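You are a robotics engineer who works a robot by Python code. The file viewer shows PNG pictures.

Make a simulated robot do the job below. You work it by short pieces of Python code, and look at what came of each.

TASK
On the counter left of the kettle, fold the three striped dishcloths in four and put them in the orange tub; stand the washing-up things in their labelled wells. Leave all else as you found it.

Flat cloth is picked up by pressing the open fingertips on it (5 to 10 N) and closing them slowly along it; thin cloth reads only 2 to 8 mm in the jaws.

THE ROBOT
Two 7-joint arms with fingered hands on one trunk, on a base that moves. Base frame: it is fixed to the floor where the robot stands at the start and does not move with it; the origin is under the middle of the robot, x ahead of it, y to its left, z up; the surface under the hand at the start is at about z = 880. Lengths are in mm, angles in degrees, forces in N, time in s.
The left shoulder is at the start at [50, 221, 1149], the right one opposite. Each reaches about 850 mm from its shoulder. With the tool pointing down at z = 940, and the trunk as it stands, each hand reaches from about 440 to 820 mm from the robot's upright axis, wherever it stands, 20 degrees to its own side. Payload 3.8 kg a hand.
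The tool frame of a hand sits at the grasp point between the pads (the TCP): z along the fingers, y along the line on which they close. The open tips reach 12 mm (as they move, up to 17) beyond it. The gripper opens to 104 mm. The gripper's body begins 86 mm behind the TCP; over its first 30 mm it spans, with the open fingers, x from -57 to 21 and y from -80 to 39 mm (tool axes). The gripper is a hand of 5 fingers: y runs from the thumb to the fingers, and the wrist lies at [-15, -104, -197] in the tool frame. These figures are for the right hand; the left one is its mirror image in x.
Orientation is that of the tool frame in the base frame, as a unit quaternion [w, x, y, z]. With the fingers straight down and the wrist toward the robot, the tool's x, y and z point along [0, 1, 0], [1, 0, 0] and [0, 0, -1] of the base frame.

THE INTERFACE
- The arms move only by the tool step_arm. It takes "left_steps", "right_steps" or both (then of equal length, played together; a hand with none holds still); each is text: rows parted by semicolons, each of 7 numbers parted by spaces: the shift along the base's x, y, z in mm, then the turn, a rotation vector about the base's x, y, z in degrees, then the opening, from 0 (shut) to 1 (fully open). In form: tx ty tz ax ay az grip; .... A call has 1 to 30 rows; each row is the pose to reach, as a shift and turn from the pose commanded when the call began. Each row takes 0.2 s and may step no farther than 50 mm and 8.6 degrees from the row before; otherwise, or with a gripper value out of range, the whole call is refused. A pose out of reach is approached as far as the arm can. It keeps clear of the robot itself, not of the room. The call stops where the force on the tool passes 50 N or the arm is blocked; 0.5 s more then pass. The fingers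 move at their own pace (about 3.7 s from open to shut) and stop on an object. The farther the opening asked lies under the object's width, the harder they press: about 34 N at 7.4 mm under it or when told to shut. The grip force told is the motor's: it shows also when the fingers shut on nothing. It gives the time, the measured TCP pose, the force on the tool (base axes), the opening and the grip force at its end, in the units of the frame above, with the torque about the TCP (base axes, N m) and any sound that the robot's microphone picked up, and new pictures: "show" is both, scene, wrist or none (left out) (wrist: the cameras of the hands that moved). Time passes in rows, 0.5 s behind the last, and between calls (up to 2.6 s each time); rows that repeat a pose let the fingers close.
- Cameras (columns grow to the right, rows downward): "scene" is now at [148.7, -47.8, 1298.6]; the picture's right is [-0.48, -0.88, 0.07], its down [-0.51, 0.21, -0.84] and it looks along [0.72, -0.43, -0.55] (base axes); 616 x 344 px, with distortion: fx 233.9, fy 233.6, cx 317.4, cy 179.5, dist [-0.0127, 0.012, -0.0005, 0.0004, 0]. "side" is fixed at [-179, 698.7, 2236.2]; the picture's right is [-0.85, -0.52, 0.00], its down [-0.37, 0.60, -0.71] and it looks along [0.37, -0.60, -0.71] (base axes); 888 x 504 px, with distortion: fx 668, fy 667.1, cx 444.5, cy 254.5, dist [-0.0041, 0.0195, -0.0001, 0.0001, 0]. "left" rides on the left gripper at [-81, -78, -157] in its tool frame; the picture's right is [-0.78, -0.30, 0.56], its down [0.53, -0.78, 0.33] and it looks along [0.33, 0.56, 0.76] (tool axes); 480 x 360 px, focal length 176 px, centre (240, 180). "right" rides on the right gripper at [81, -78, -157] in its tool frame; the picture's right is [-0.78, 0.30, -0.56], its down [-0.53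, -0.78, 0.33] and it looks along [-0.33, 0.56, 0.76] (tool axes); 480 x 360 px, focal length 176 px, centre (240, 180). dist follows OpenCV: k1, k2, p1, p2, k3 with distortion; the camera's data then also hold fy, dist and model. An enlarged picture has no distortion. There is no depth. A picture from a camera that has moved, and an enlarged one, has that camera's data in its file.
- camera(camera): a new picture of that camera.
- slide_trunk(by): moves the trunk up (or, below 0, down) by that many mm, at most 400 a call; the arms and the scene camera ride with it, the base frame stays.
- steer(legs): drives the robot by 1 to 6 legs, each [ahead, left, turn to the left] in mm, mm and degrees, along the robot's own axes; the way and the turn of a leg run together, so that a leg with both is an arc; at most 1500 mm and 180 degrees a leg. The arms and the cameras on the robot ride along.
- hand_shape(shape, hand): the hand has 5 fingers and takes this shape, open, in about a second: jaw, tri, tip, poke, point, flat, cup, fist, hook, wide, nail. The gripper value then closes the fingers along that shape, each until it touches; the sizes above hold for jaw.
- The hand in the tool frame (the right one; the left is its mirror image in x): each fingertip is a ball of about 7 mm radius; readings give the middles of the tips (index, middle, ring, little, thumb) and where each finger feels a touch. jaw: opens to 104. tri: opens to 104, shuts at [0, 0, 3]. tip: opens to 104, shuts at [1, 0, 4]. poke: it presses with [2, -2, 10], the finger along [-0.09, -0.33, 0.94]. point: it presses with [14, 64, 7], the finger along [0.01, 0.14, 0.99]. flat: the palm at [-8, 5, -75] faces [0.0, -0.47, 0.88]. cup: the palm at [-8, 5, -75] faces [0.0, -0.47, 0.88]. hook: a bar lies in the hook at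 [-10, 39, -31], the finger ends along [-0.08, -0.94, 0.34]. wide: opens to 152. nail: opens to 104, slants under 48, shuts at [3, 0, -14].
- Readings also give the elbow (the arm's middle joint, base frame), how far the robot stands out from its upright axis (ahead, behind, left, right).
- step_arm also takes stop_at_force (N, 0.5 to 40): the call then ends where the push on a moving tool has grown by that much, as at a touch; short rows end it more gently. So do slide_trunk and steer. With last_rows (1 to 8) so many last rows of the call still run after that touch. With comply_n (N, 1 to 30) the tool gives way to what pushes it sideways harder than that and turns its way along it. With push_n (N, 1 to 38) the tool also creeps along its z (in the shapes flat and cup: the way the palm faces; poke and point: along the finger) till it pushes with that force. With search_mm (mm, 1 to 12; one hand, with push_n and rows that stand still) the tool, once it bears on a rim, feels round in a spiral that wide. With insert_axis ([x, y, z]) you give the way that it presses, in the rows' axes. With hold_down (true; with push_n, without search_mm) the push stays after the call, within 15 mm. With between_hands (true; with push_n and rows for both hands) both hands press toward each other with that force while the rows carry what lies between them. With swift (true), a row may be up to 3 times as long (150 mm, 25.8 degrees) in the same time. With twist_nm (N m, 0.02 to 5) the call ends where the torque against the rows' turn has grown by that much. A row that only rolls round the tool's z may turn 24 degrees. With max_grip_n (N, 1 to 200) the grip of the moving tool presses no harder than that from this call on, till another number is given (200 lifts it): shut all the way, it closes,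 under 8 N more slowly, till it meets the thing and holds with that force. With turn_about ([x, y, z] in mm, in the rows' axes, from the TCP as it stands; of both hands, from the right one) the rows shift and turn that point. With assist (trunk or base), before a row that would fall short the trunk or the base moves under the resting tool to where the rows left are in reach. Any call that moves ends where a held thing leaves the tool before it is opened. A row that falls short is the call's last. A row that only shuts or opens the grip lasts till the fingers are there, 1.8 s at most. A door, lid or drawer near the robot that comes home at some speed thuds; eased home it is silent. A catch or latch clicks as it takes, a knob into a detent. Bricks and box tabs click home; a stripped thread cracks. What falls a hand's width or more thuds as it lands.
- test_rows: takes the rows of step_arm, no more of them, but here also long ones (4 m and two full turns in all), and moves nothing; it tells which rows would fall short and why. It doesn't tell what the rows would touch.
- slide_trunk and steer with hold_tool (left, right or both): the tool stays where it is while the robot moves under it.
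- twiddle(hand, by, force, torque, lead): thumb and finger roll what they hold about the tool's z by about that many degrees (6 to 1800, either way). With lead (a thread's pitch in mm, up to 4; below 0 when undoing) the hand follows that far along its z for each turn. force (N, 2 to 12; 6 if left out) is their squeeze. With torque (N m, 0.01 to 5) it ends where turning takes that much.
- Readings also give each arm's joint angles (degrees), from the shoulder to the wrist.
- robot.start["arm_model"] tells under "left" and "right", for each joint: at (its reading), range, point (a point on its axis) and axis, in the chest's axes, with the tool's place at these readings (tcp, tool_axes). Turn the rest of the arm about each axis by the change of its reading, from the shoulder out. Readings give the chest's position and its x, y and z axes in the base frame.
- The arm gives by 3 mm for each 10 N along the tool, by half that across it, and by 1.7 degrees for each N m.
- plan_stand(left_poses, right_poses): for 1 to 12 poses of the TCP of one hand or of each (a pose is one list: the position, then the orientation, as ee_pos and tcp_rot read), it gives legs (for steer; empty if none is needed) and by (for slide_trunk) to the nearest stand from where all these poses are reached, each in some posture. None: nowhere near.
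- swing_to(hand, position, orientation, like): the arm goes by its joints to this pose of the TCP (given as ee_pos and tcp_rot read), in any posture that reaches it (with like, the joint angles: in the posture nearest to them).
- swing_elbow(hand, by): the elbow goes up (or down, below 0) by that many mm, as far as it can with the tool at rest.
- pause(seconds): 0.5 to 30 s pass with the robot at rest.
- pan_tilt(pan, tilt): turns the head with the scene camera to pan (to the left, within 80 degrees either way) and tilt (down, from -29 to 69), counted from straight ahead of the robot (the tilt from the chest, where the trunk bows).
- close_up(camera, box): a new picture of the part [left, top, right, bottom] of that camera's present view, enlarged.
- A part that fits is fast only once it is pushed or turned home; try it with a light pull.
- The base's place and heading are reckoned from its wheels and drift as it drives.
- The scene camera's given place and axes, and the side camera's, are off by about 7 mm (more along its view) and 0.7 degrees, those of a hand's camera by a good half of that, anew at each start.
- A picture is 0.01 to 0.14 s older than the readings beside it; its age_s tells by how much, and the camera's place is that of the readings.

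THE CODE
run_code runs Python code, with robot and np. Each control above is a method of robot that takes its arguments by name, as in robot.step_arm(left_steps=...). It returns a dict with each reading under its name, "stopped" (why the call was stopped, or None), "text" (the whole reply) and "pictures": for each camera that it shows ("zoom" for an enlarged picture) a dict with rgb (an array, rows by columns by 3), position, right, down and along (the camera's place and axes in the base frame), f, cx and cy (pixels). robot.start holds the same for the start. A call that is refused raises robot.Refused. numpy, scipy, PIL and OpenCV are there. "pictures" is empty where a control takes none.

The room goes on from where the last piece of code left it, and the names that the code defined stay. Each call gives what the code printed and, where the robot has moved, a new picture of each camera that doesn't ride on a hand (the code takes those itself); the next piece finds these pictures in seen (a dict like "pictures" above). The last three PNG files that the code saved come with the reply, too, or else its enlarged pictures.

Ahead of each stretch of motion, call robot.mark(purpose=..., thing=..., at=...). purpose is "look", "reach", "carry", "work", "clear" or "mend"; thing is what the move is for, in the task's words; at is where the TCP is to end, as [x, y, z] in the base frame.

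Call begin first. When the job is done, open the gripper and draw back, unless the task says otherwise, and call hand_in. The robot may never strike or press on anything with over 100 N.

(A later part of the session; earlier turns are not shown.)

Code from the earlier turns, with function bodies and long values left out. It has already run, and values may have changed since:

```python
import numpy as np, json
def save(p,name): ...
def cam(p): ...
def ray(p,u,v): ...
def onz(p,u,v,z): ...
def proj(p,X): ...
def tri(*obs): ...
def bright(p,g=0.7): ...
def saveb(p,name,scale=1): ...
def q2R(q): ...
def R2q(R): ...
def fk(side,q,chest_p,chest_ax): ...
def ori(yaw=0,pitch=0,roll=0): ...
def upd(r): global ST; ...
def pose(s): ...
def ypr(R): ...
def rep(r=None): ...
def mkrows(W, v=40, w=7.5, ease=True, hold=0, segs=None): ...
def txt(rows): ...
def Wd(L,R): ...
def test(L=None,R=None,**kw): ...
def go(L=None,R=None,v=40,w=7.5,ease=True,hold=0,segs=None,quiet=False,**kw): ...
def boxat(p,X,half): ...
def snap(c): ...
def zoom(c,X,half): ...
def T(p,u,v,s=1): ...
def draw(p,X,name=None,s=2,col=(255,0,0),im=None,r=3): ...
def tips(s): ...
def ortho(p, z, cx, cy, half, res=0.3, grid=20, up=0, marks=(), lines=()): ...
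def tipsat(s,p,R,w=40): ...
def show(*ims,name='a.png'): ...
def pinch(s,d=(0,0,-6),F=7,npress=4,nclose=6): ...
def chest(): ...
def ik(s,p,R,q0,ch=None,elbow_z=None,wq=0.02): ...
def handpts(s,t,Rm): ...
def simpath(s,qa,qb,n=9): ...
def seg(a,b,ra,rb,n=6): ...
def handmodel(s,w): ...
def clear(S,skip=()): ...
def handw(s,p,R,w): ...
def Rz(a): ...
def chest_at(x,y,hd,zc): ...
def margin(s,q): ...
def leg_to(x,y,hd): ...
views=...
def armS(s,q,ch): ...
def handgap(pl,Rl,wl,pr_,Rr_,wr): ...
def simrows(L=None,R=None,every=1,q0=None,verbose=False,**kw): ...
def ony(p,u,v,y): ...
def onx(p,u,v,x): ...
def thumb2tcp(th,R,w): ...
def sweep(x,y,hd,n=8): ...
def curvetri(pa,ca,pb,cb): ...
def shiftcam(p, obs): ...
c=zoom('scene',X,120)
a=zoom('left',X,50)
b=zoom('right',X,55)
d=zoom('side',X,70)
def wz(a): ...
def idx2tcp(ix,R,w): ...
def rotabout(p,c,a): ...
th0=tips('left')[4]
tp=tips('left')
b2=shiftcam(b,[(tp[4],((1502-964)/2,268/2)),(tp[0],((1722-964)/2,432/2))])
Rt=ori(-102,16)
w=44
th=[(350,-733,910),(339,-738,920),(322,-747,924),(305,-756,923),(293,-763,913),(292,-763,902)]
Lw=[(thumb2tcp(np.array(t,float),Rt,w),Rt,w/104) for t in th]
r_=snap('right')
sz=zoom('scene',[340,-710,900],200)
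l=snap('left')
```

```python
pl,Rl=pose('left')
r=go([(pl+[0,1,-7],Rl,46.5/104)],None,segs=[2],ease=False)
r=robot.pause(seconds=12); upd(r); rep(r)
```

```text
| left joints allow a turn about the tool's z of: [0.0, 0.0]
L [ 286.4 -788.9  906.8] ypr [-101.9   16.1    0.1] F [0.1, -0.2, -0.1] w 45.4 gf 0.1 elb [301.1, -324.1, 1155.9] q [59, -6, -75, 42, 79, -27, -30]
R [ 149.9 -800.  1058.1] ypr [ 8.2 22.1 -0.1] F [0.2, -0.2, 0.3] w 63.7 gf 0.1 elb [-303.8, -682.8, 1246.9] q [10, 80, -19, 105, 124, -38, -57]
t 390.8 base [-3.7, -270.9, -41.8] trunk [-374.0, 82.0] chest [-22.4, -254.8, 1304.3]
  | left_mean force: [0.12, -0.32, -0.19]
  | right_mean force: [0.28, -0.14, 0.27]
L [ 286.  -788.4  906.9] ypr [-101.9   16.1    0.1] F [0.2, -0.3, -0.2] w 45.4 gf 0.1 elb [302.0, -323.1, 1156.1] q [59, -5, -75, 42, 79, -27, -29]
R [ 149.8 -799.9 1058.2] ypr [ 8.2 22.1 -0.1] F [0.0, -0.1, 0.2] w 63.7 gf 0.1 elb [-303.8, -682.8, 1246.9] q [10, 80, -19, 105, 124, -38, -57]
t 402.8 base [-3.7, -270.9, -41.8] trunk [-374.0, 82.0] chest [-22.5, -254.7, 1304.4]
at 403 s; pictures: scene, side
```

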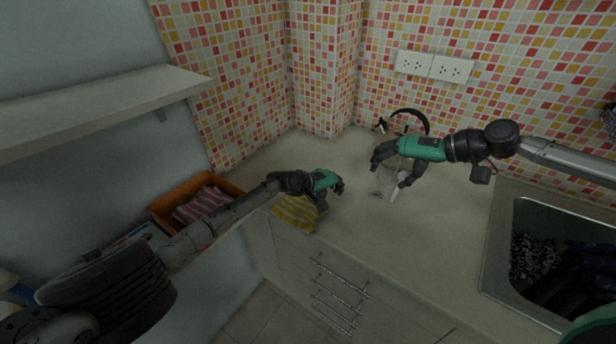

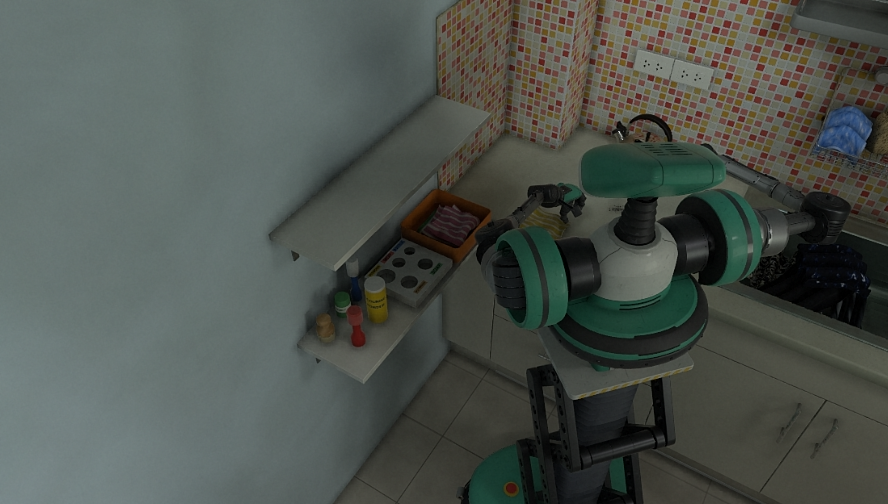

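```python
pl,Rl=pose('left')
Rg=ori(-94,66)
pre=thumb2tcp(np.array([349,-594,828.]),Rg,79)
Lw=[(pl+[4,8,38],Rl,0.5),(np.array([315,-720,968.]),ori(-98,22),0.65),(np.array([335,-648,952.]),ori(-94,38),79/104),(np.array([343,-620,915.]),ori(-95,55),79/104),(pre,Rg,79/104)]
test(Lw,None,v=28); print(simrows(Lw,None))
robot.mark(purpose='reach',thing='yellow striped dishcloth (folded)',at=[349,-645,888])
r=go(Lw,None,v=28)
r_=snap('right'); sz=zoom('scene',[340,-700,900],200)
show(ortho(r_,895,340,-700,130,0.42),ortho(sz,895,340,-700,130,0.42),name='c.png')
views([345,-670,895],100,100,100)
```

```text
12 rows: every row is in reach
left arm [('lshelf', (48, 8)), ('holder', (59, 8))] hand [('counter', (30, 0, 36)), ('lshelf', (51, 8, 64)), ('holder', (62, 8, 64))] mrg 20 elb [ 332. -142. 1072.]
{'left': (48, 30)}
  | left joints allow a turn about the tool's z of: [160.0, -70.0]
L [ 347.3 -609.   872.3] ypr [-94.1  65.8   0.2] F [0.2, -0.9, 0.0] w 78.7 gf 0.0 elb [323.9, -137.0, 1064.1] q [29, 25, -72, 60, 29, 49, 12]
R [ 149.8 -799.8 1058.3] ypr [ 8.2 22.1 -0.1] F [0.3, 0.1, 0.4] w 63.7 gf 0.0 elb [-303.8, -682.8, 1246.9] q [10, 80, -19, 105, 124, -38, -57]
t 405.8 base [-3.7, -270.9, -41.8] trunk [-374.0, 82.0] chest [-22.4, -254.5, 1303.7]
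at 406 s; pictures: scene, side, c.png, a.png, b.png
```

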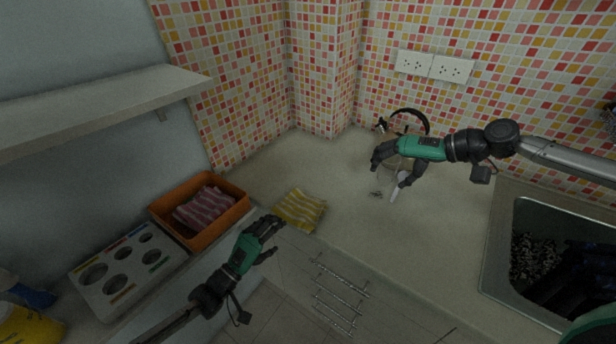

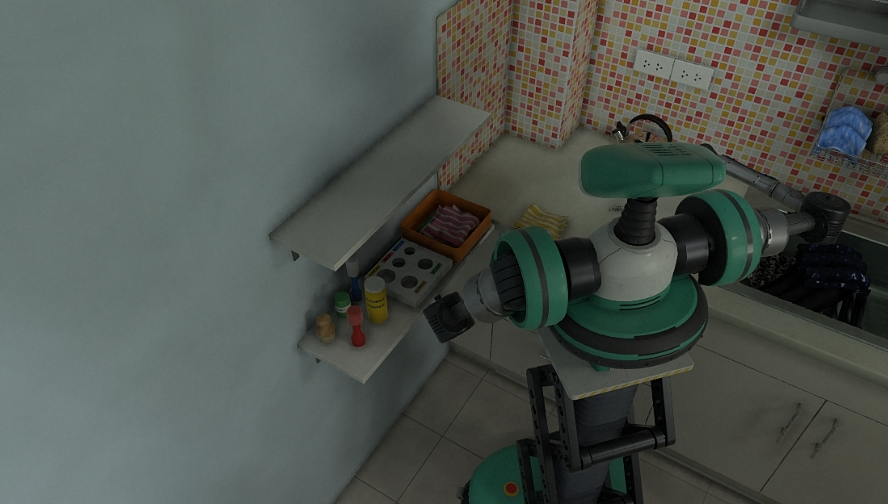

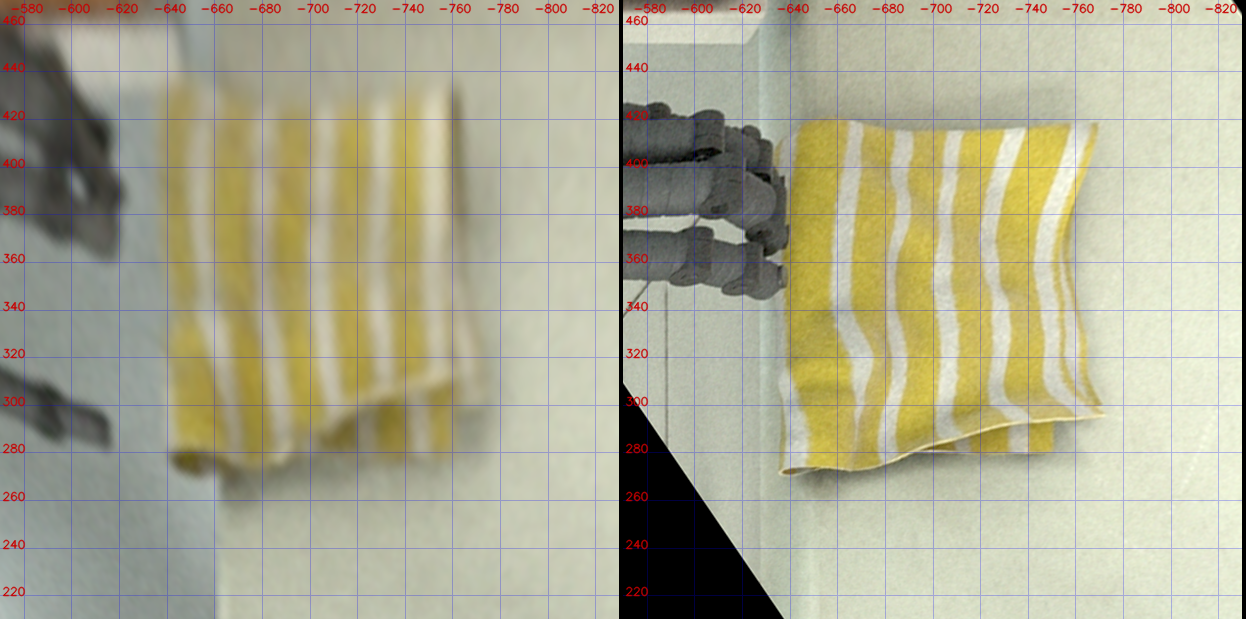

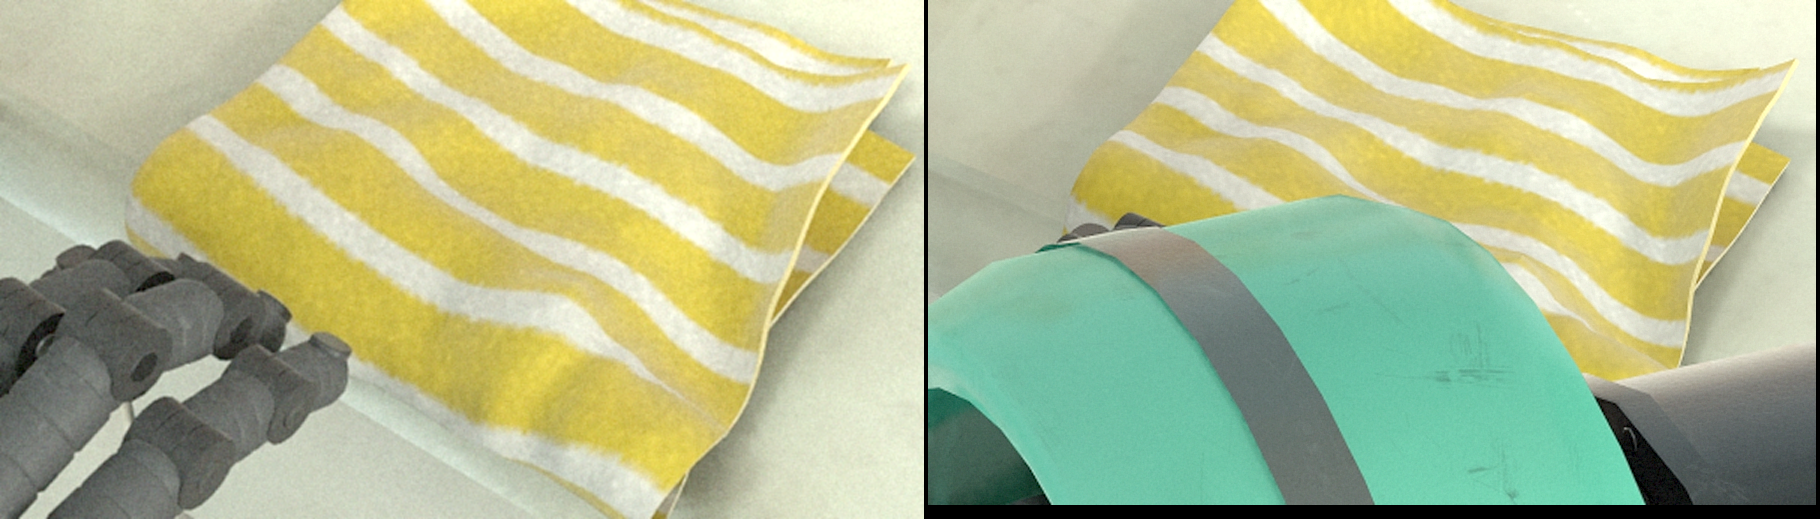

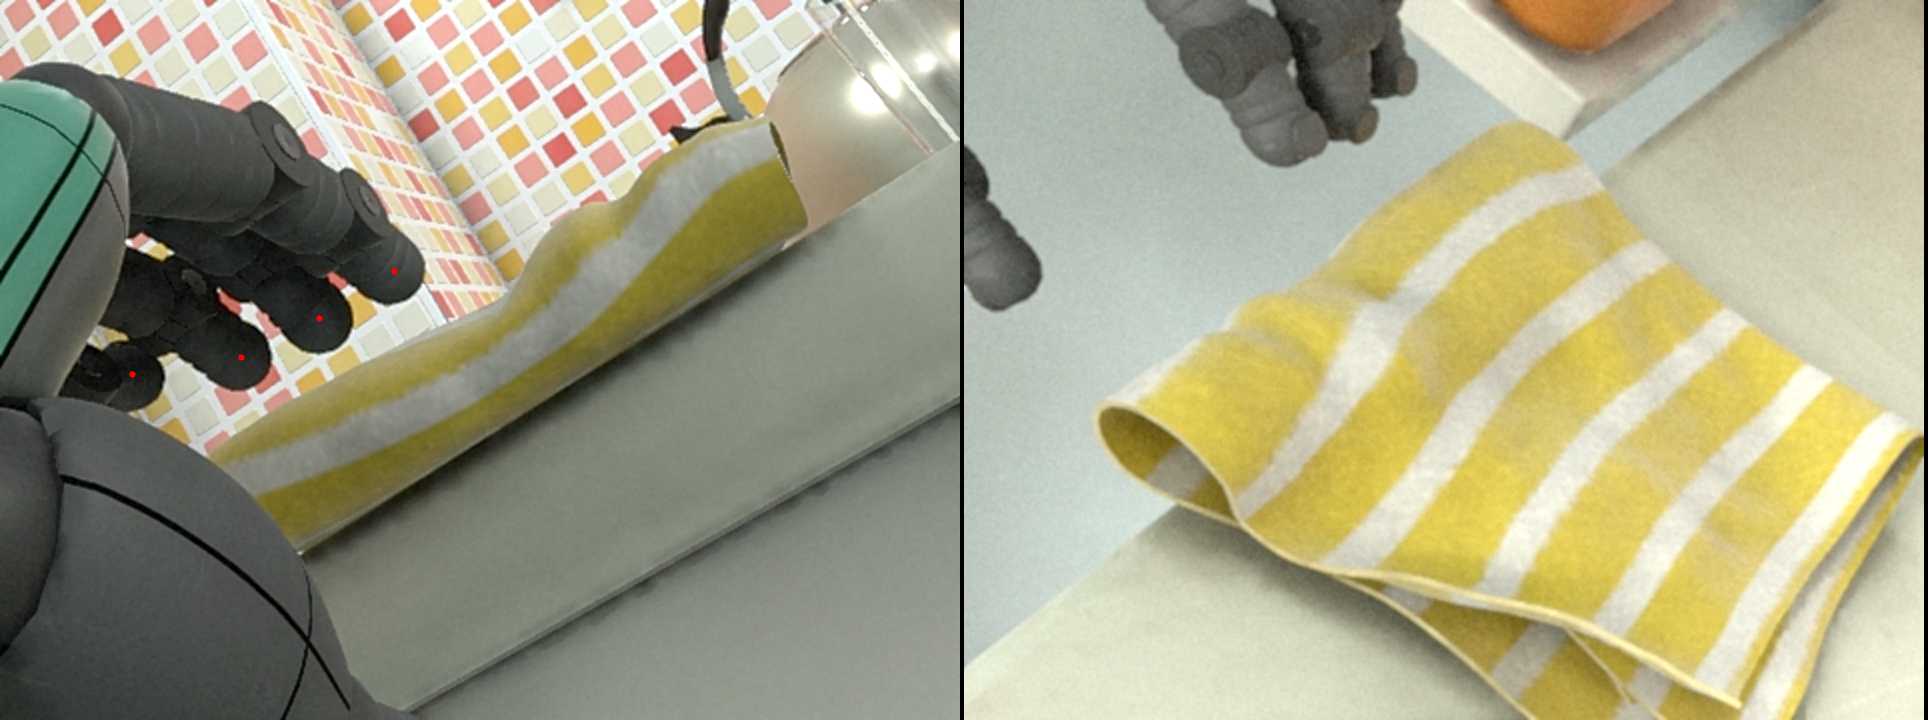

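```python
x=350
th=[((x,-645,826),79,64),((x,-650,848),66,62),((x,-651,864),46,58),((x,-651,876),24,56),((x,-651,882),0,55)]
Lw=[(thumb2tcp(np.array(t,float),ori(-93,p),w),ori(-93,p),w/104) for t,w,p in th]
test(Lw,None,segs=[2,3,4,4,4]); print(simrows(Lw,None))
r=go(Lw,None,segs=[2,3,4,4,4],ease=False,hold=2)
views([350,-655,890],70,70,70)
```

```text
18 rows: every row is in reach
left arm [('lshelf', (49, 0)), ('holder', (62, 3))] hand [('counter', (6, 2, 36)), ('lshelf', (53, 0, 64)), ('holder', (65, 3, 64))] mrg 39 elb [ 340. -146. 1077.]
{'left': (49, 6)}
  | left_mean force: [0.09, -0.74, 0.51]
  | right_mean force: [0.12, -0.27, 0.29]
  | left joints allow a turn about the tool's z of: [260.0, -50.0]
L [ 350.9 -652.2  891.1] ypr [-92.6  55.2  -0.2] F [0.2, -0.8, 1.2] w 0.0 gf 14.3 elb [338.1, -144.9, 1076.0] q [33, 26, -70, 69, 30, 28, 12]
R [ 149.8 -799.8 1058.3] ypr [ 8.2 22.1 -0.1] F [0.1, -0.1, 0.4] w 63.7 gf 0.0 elb [-303.8, -682.8, 1246.9] q [10, 80, -19, 105, 124, -38, -57]
t 410.0 base [-3.7, -270.9, -41.8] trunk [-374.0, 82.0] chest [-22.4, -254.6, 1303.7]
at 410 s; pictures: scene, side, a.png, b.png
```

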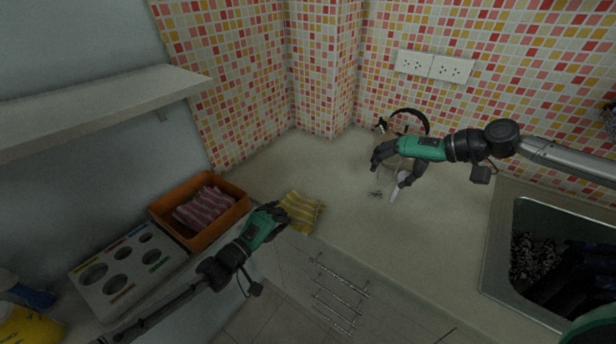

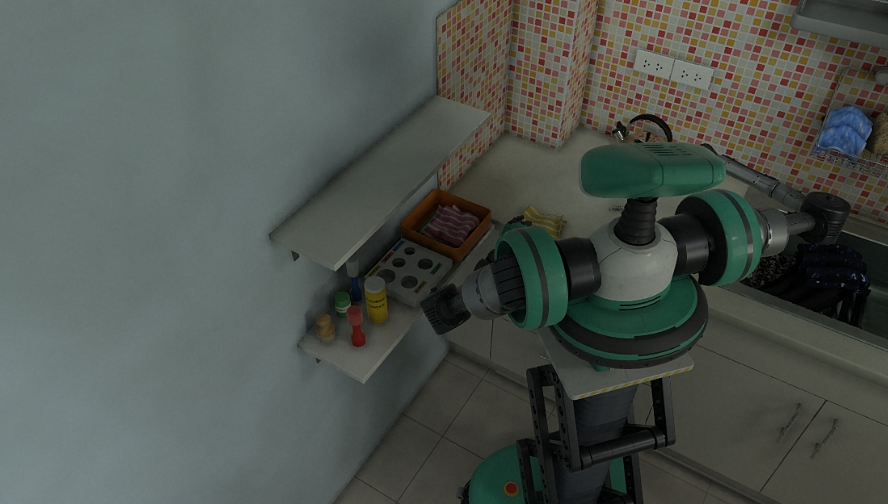

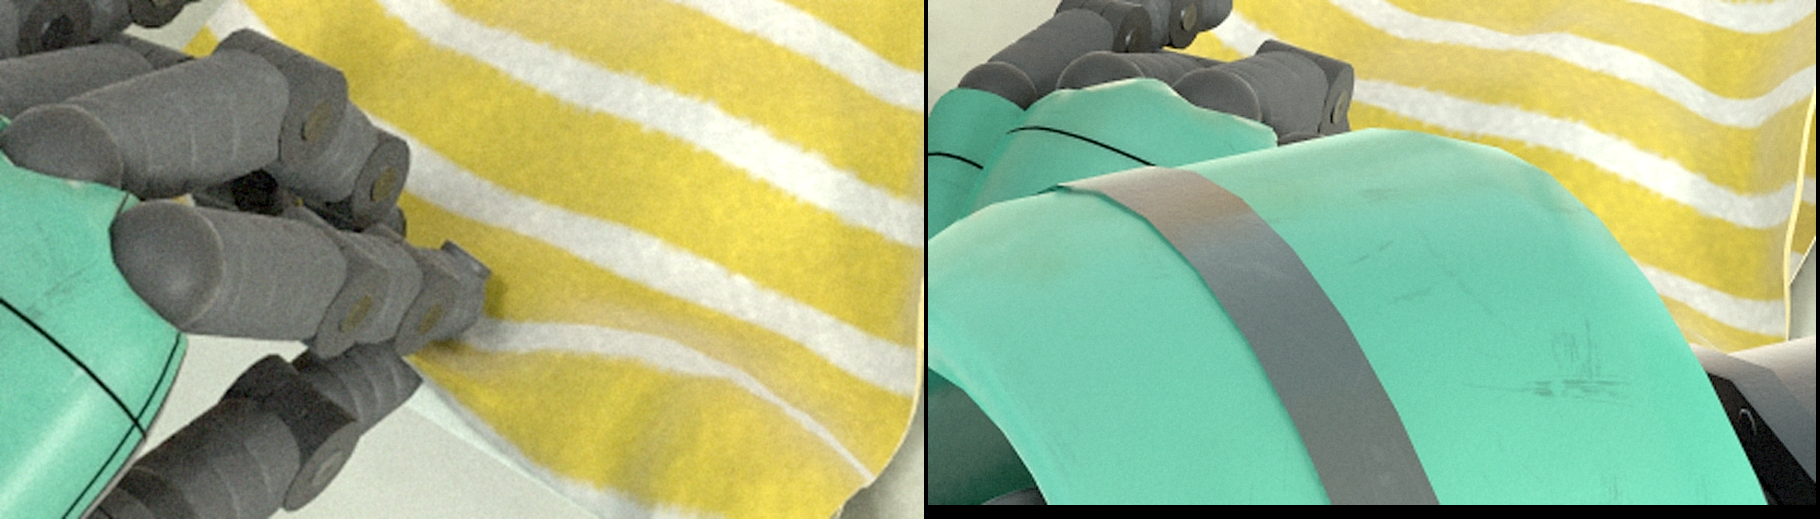

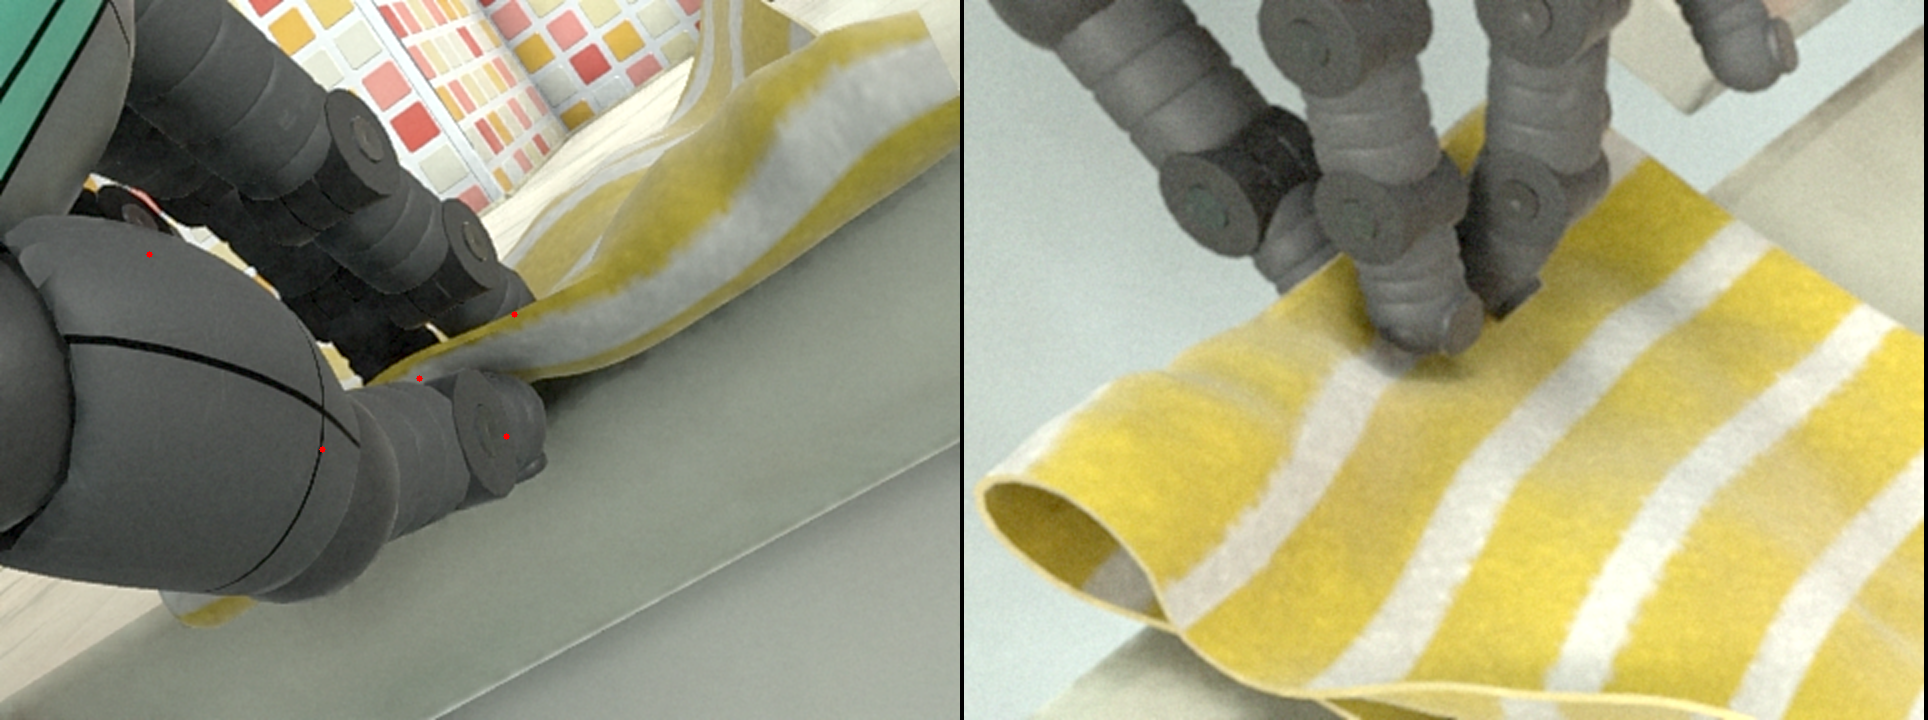

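```python
views([575,-545,915],120,120,120)
```

```text
at 410 s; pictures: a.png, b.png
```

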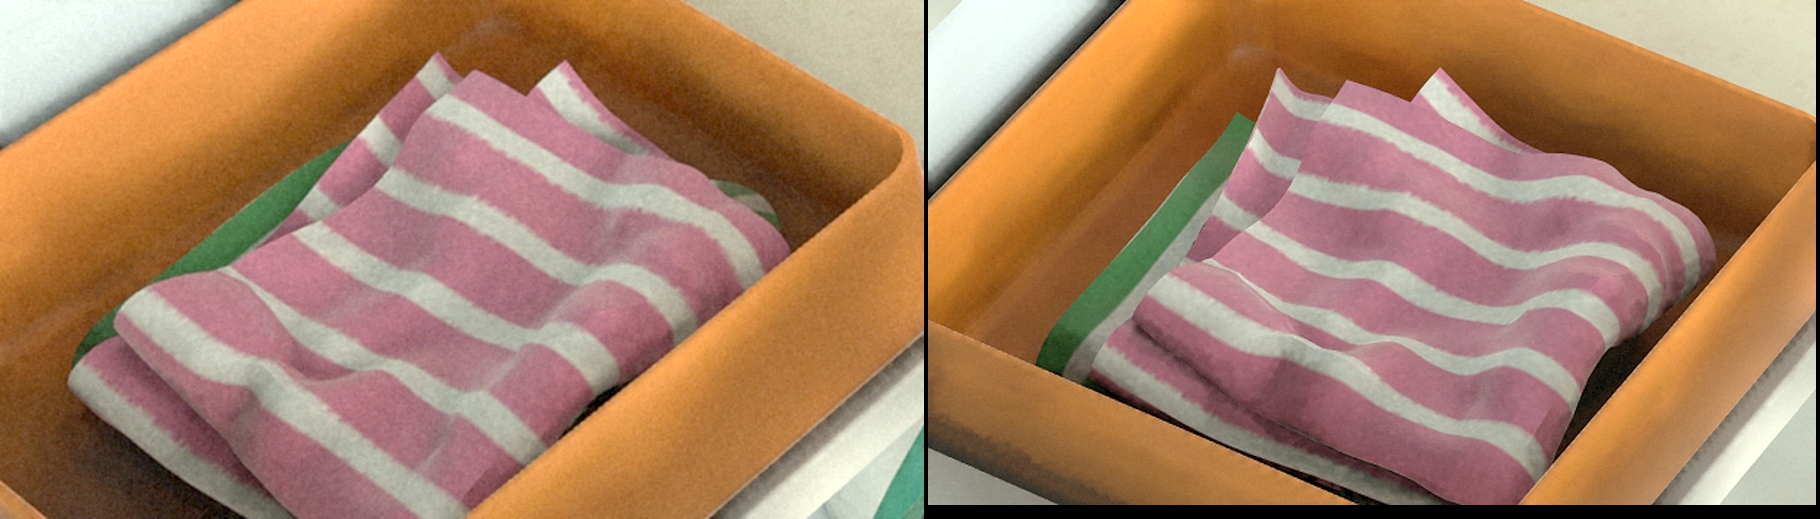

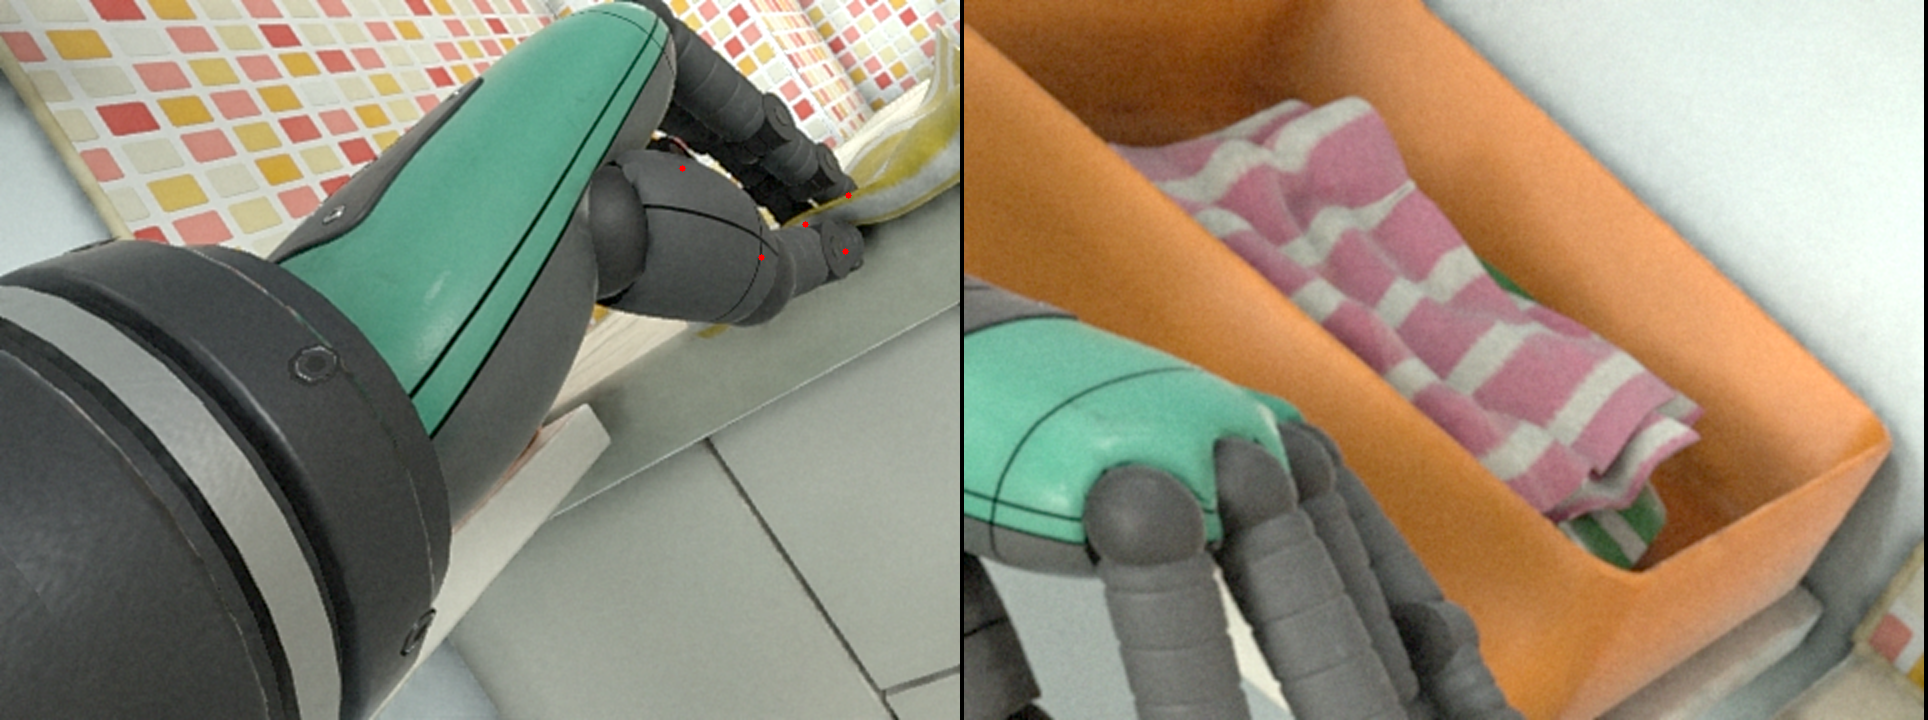

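```python
P={'topcorner':((473,70),(1346,80),(1687,398)),'c3':((567,61),(1440,68),(1700,436)),'c1':((438,52),(1280,68),(1705,410)),'leftfar':((118,318),(1135,310),(1355,98)),'s4':((222,268),(1185,259),(1412,186)),'s3':((305,228),(1250,222),(1472,255)),'s2':((382,178),(1297,182),(1520,315)),
'rimfr':((908,142),(1816,122),(1638,572))}
for k,((u,v),(u2,v2),(u3,v3)) in P.items():
    print(k,tri(T(c,u,v,1.5),T(d,u2-928,v2,1)),tri(T(c,u,v,1.5),T(b,u3-964,v3,2)))
show(ortho(c,925,575,-545,125,0.33),ortho(d,925,575,-545,125,0.33),name='c.png')
```

```text
topcorner (array([ 605.1, -580.6,  938.4]), [0.8, 0.8]) (array([ 618.1, -587.1,  930.3]), [2.4, 2.4])
c3 (array([ 583.9, -595.6,  941.4]), [0.8, 0.8]) (array([ 593.9, -601.1,  935. ]), [1.7, 1.7])
c1 (array([ 628.4, -583.5,  930. ]), [0.7, 0.7]) (array([ 638.4, -588.4,  923.8]), [1.6, 1.6])
leftfar (array([ 608.5, -477.5,  932.8]), [1.9, 1.9]) (array([ 614.7, -480.9,  933.3]), [3.4, 3.4])
s4 (array([ 609.2, -504.1,  928.3]), [0.3, 0.3]) (array([ 611.1, -505.3,  928.4]), [1.4, 1.4])
s3 (array([ 600.4, -523.2,  931.3]), [0.3, 0.3]) (array([ 608.9, -526.6,  925.6]), [1.5, 1.5])
s2 (array([ 599. , -545. ,  930.8]), [1.0, 1.0]) (array([ 604.6, -546.9,  925.7]), [0.9, 0.9])
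rimfr (array([ 481.1, -623.2,  947.6]), [0.3, 0.3]) (array([ 488.6, -628.7,  942.9]), [2.8, 2.8])
at 410 s; pictures: c.png
```

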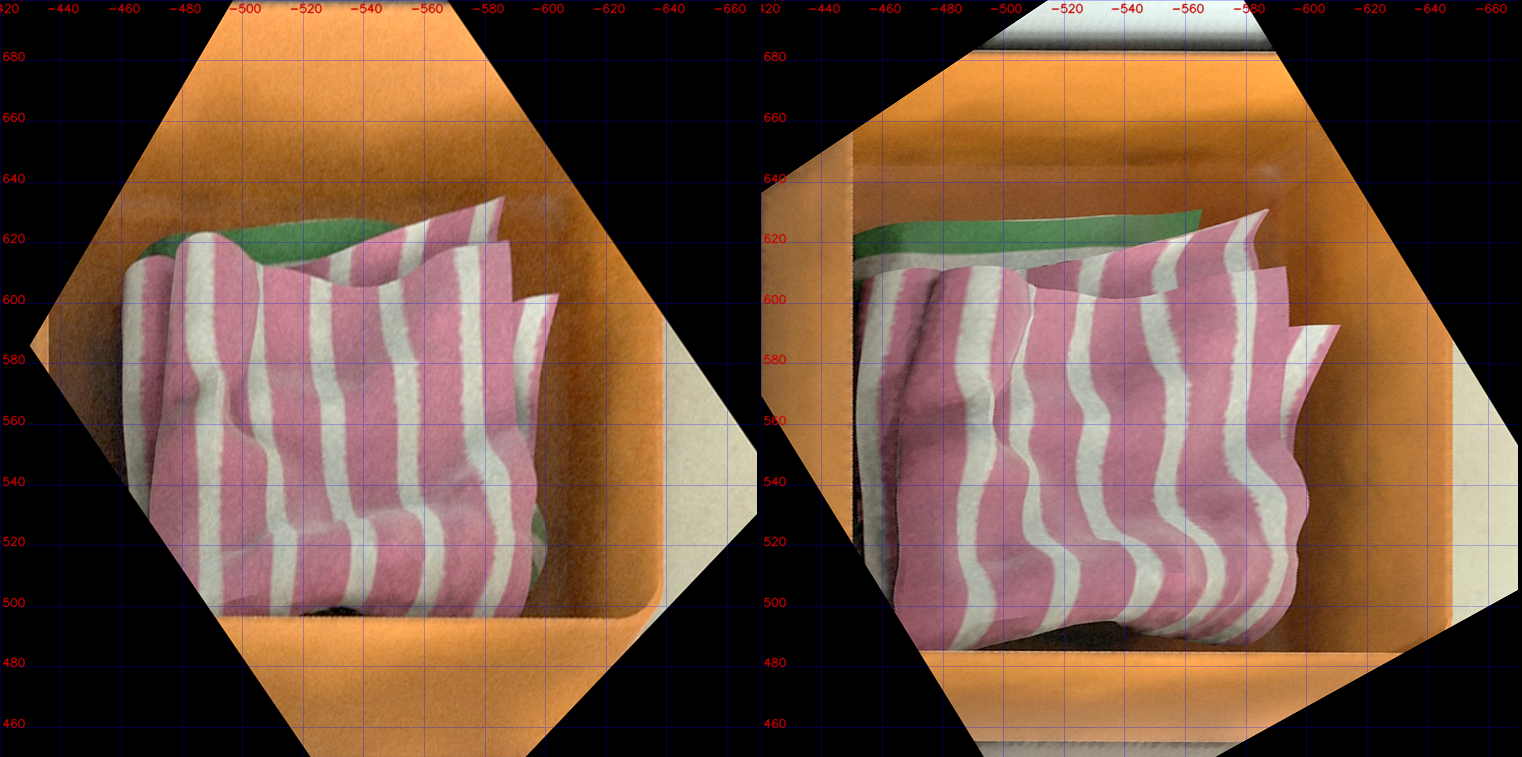

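```python
Lw=[(np.array([345,-647,945.]),ori(-87,54),0),(np.array([365,-648,1025.]),ori(-74,44),0),(np.array([465,-596,1076.]),ori(-38,42),0),(np.array([575,-556,1070.]),ori(-10,50),0),(np.array([612,-570,1056.]),ori(-2,66),0)]
test(Lw,None,v=30); print(simrows(Lw,None))
Lw3=Lw+[(np.array([606,-570,1012.]),ori(-2,60),0),(np.array([584,-567,985.]),ori(-2,46),0),(np.array([567,-564,964.]),ori(-2,30),0),(np.array([560,-563,945.]),ori(-2,19),0)]
test(Lw3,None,v=40); print(simrows(Lw3,None))
```

```text
17 rows: every row is in reach
left arm [('tubF', (74, 0)), ('tubL', (74, 0))] hand [('counter', (21, 0, 36)), ('brk2', (23, 14, 6)), ('wall', (57, 15, 9))] mrg 2 elb [ 232. -259. 1058.]
{'left': (74, 21)}
25 rows: every row is in reach
left arm [('tubF', (73, 0)), ('tubL', (73, 0))] hand [('counter', (19, 0, 36)), ('brk2', (22, 14, 5)), ('tubF', (30, 24, 41))] mrg 2 elb [ 189. -289. 1068.]
{'left': (73, 19)}
at 410 s; pictures: scene, side
```

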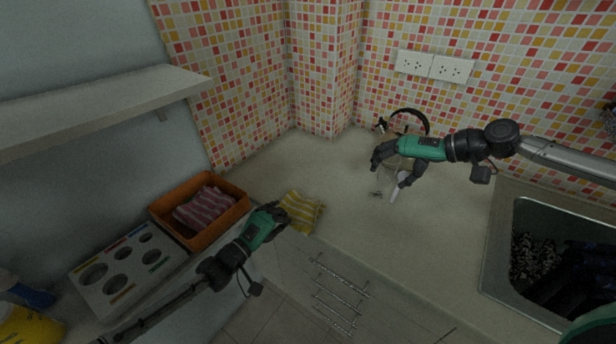

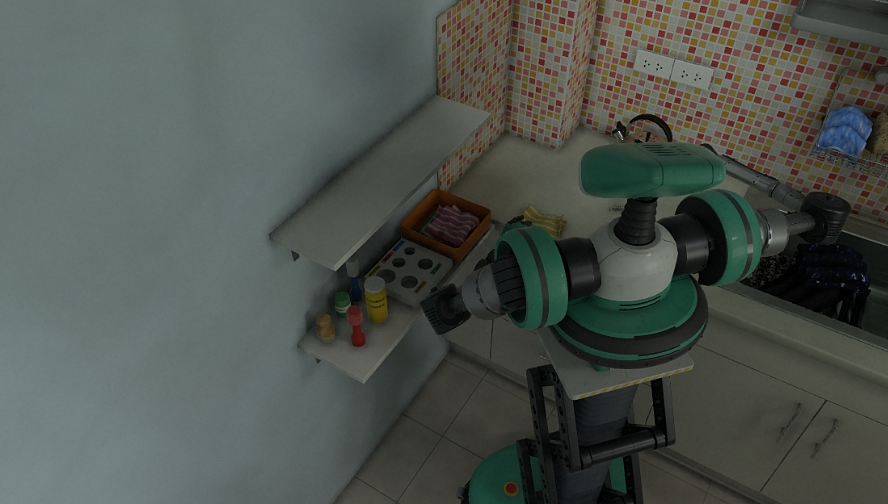

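```python
Lw=[(np.array([345,-647,945.]),ori(-87,54),0),(np.array([365,-648,1025.]),ori(-74,44),0),(np.array([465,-596,1074.]),ori(-38,42),0),(np.array([568,-552,1064.]),ori(-10,50),0),(np.array([608,-566,1048.]),ori(-2,67),0)]
test(Lw,None,v=30); print(simrows(Lw,None))
robot.mark(purpose='carry',thing='yellow striped dishcloth (folded)',at=[560,-563,945])
r=go(Lw,None,v=30)
views([610,-560,980],130,130,130)
```

```text
18 rows: every row is in reach
left arm [('tubF', (73, 0)), ('tubL', (73, 0))] hand [('counter', (20, 0, 36)), ('brk2', (33, 14, 6)), ('wall', (61, 16, 9))] mrg 2 elb [ 230. -255. 1055.]
{'left': (73, 20)}
  | left joints allow a turn about the tool's z of: [230.0, -50.0]
L [ 607.8 -566.3 1048.2] ypr [-2.3 67.2 -0. ] F [-0.9, -0.7, -0.1] w 0.0 gf 14.2 elb [297.1, -228.1, 1072.1] q [35, 6, -43, 64, -79, -75, 97]
R [ 149.9 -799.9 1058.2] ypr [ 8.2 22.1 -0.1] F [0.6, 0.1, 0.1] w 63.7 gf 0.1 elb [-303.8, -682.8, 1246.9] q [10, 80, -19, 105, 124, -38, -57]
t 414.2 base [-3.6, -270.9, -41.8] trunk [-374.0, 82.0] chest [-22.3, -254.7, 1303.9]
at 414 s; pictures: scene, side, a.png, b.png
```

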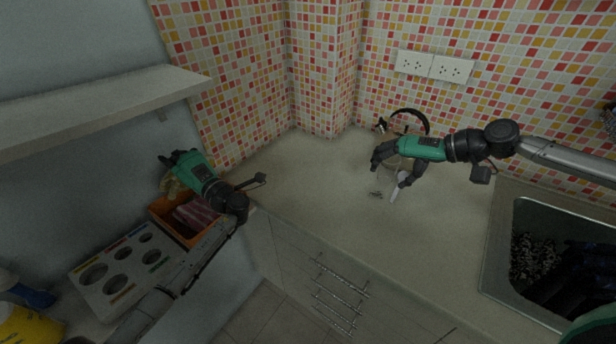

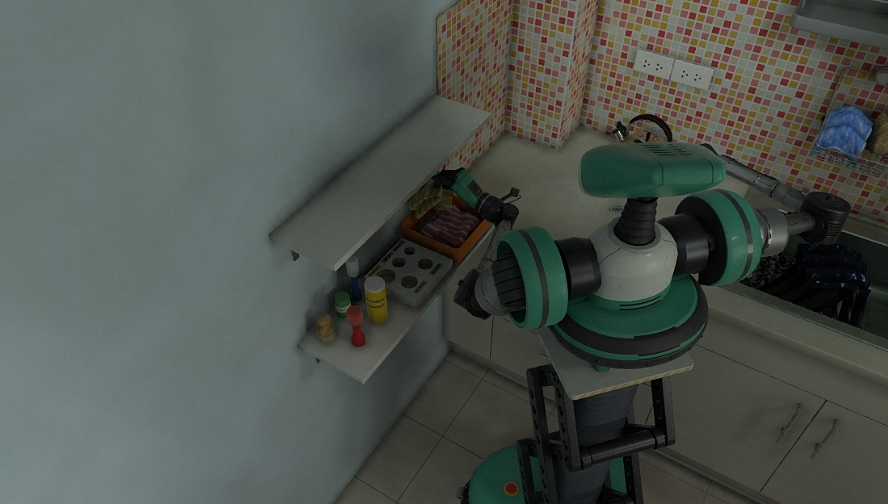

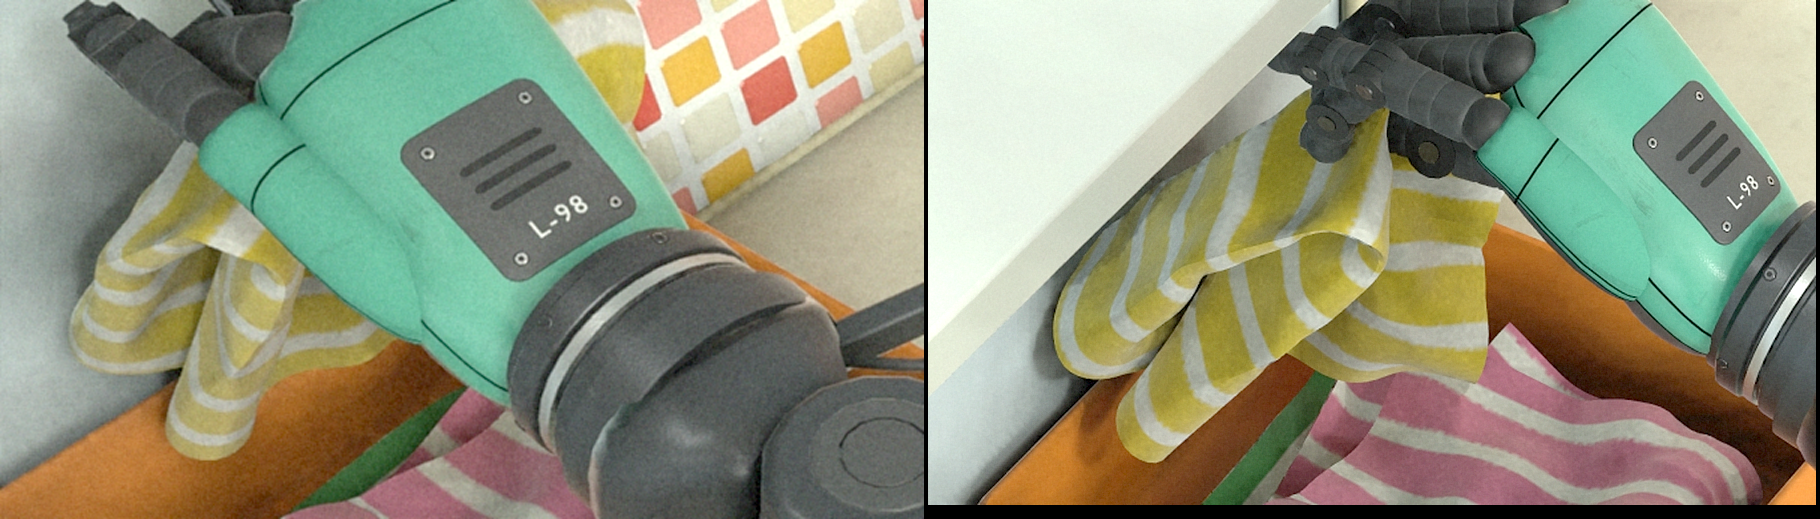

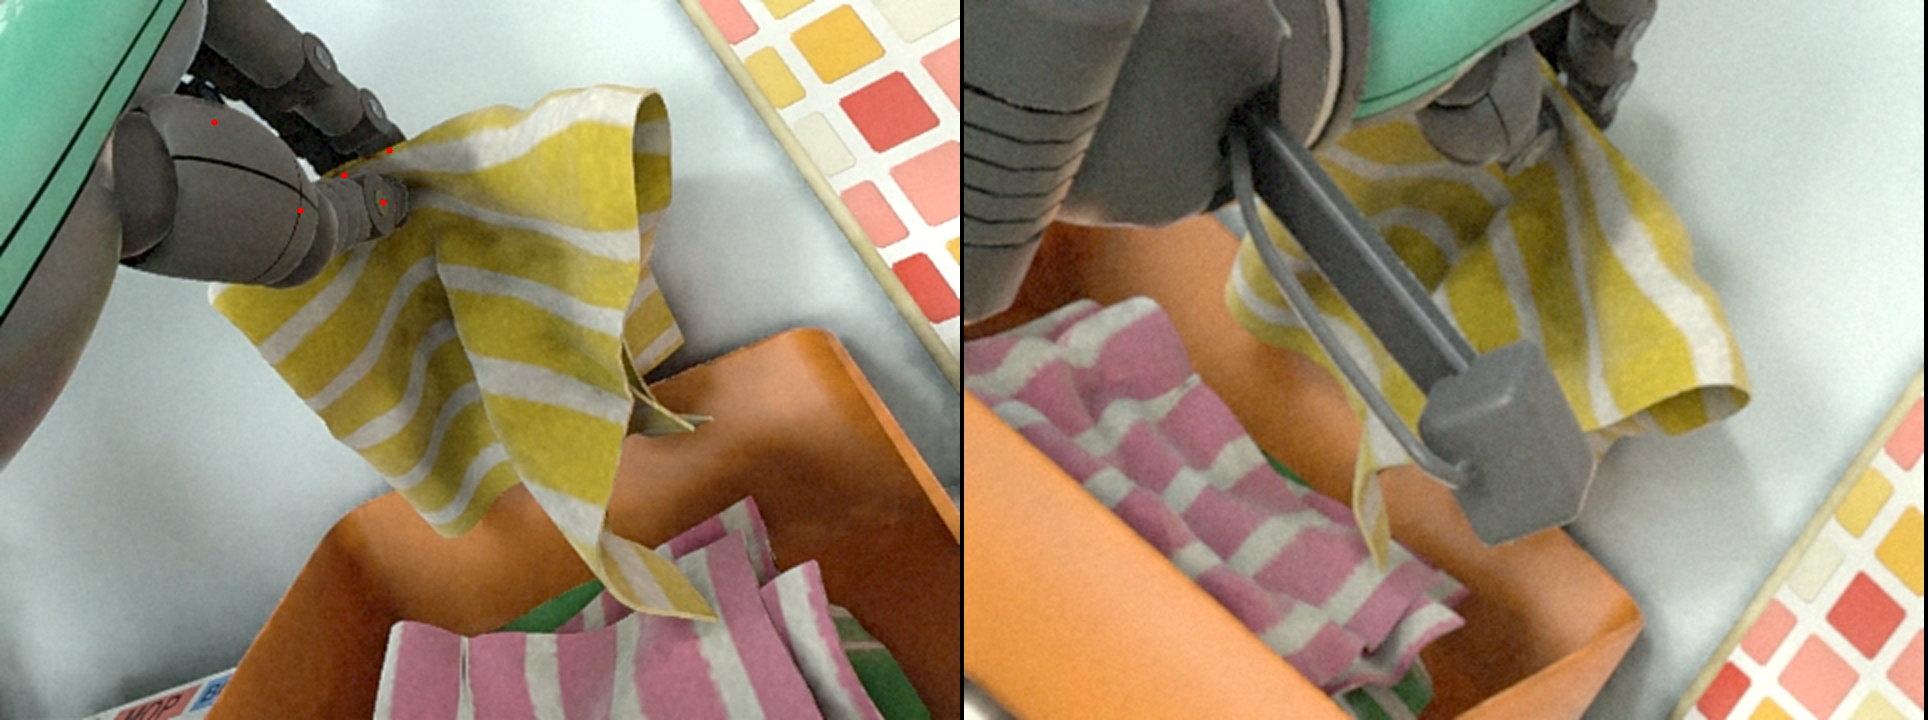

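```python
tp=tips('left')
print('C',tri(T(a,715,621,2),T(b,1383-964,568,2)), tri(T(a,715,621,2),T(d,1482-928,383,1)))
print('Cbend',tri(T(a,630,605,2),T(d,1370-928,380,1)))
print('lowfold',tri(T(a,447,537,2),T(d,1155-928,460,1)),tri(T(c,205,458,1.5),T(d,1155-928,460,1)))
print('topfold',tri(T(c,110,368,1.5),T(d,1085-928,375,1)))
print('apex right',tri(T(a,655,90,2),T(b,1748-964,395,2)))
print(np.round(tp))
```

```text
C (array([ 574.8, -589.8,  938.7]), [6.8, 6.8]) (array([ 590.8, -589.3,  922.7]), [4.8, 4.8])
Cbend (array([ 615.1, -567.8,  921.4]), [1.1, 1.1])
lowfold (array([ 652. , -503.4,  927.7]), [4.2, 4.2]) (array([ 638. , -484.7,  944.7]), [1.1, 1.1])
topfold (array([ 659.5, -481.6,  970.5]), [1.3, 1.3])
apex right (array([ 579.7, -638.7, 1033.6]), [5.1, 5.1])
[[ 615. -571. 1050.]
 [ 615. -554. 1051.]
 [ 608. -539. 1048.]
 [ 613. -523. 1087.]
 [ 608. -564. 1038.]]
at 414 s; pictures: none, as the robot has not moved
```

```python
def mk(P): return [(np.array(p[:3],float),ori(*p[3:]),0) for p in P]
for yw in (-70,-80):
    A=mk([(570,-585,1072,-18,64),(535,-655,1072,-48,66),(560,-700,1040,yw+6,70),(576,-690,1012,yw,70)])
    B=mk([(580,-645,998,yw,68),(583,-590,985,yw,60),(585,-545,970,yw,48),(585,-512,952,yw,36)])
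    print(yw); test(A+B,None,v=30); print(simrows(A+B,None))
```

```text
-70
18 rows: left hand would fall short: row 10, 11, 12, 13 (row 10: joint 7 at its end (1 is at the shoulder); short by 9.0 mm and 2.0 degrees; another posture of the arm reaches the last pose; with assist the robot looks for a place from which the rows are in reach)
left arm [('tubL', (-3, 10)), ('tubF', (-1, 10))] hand [('tubL', (-8, 10, 64)), ('tubF', (3, 10, 64)), ('holder', (26, 10, 64))] mrg 2 elb [ 434.  -60. 1230.]
{'left': (-3, -8)}
-80
19 rows: left hand would fall short: row 10, 11, 12, 13, 14, 15, 16, 17, 18, 19 (row 10: joint 7 at its end (1 is at the shoulder); short by 5.0 mm and 2.0 degrees; another posture of the arm reaches the last pose; with assist the robot looks for a place from which the rows are in reach)
left arm [('ushelf', (9, 16)), ('tubL', (10, 11))] hand [('tubL', (-7, 11, 64)), ('tubF', (22, 11, 65)), ('holder', (25, 11, 64))] mrg 2 elb [ 438.  -66. 1243.]
{'left': (9, -7)}
at 414 s; pictures: scene, side
```

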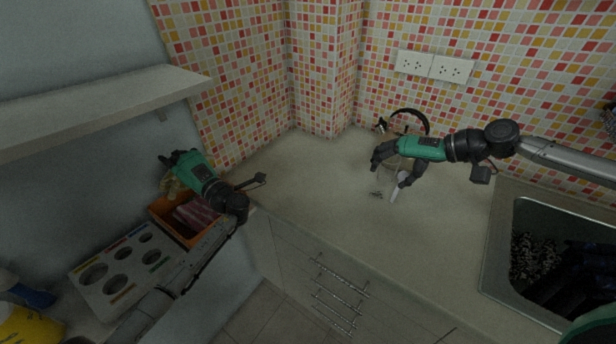

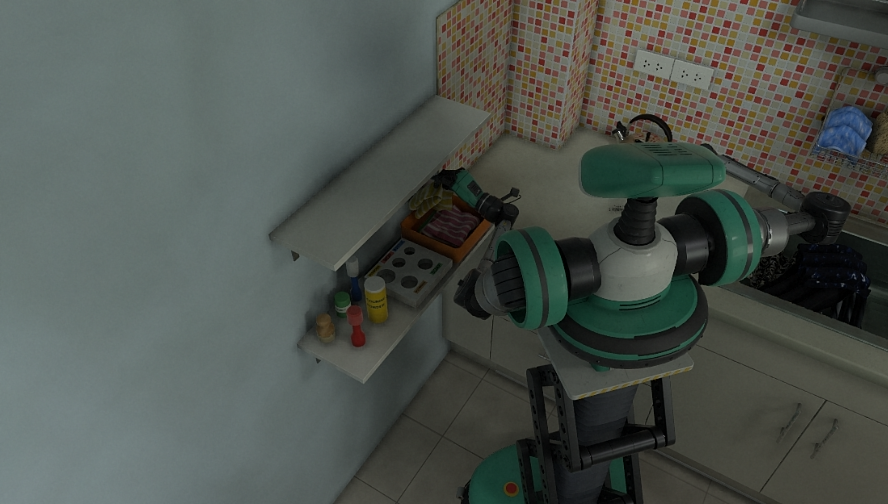

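```python
for yw in (-4,-10):
    A=mk([(622,-558,1066,yw,70),(650,-554,1062,yw,70),(653,-556,1040,yw,66)])
    B=mk([(648,-558,1024,yw,62),(628,-560,1008,yw,58),(600,-562,986,yw,48),(575,-562,967,yw,34),(560,-562,950,yw,20)])
    print(yw); test(A+B,None,v=20); print(simrows(A+B,None))
```

```text
-4
13 rows: every row is in reach
left arm [('tubF', (54, 2)), ('tubL', (81, 2))] hand [('brk2', (17, 1, 8)), ('wall', (17, 2, 9)), ('tubF', (33, 9, 41))] mrg 23 elb [ 269. -234. 1060.]
{'left': (54, 17)}
-10
13 rows: every row is in reach
left arm [('tubF', (52, 2)), ('tubL', (66, 2))] hand [('wall', (15, 2, 9)), ('brk2', (24, 1, 6)), ('tubF', (33, 9, 41))] mrg 28 elb [ 282. -214. 1057.]
{'left': (52, 15)}
at 414 s; pictures: scene, side
```

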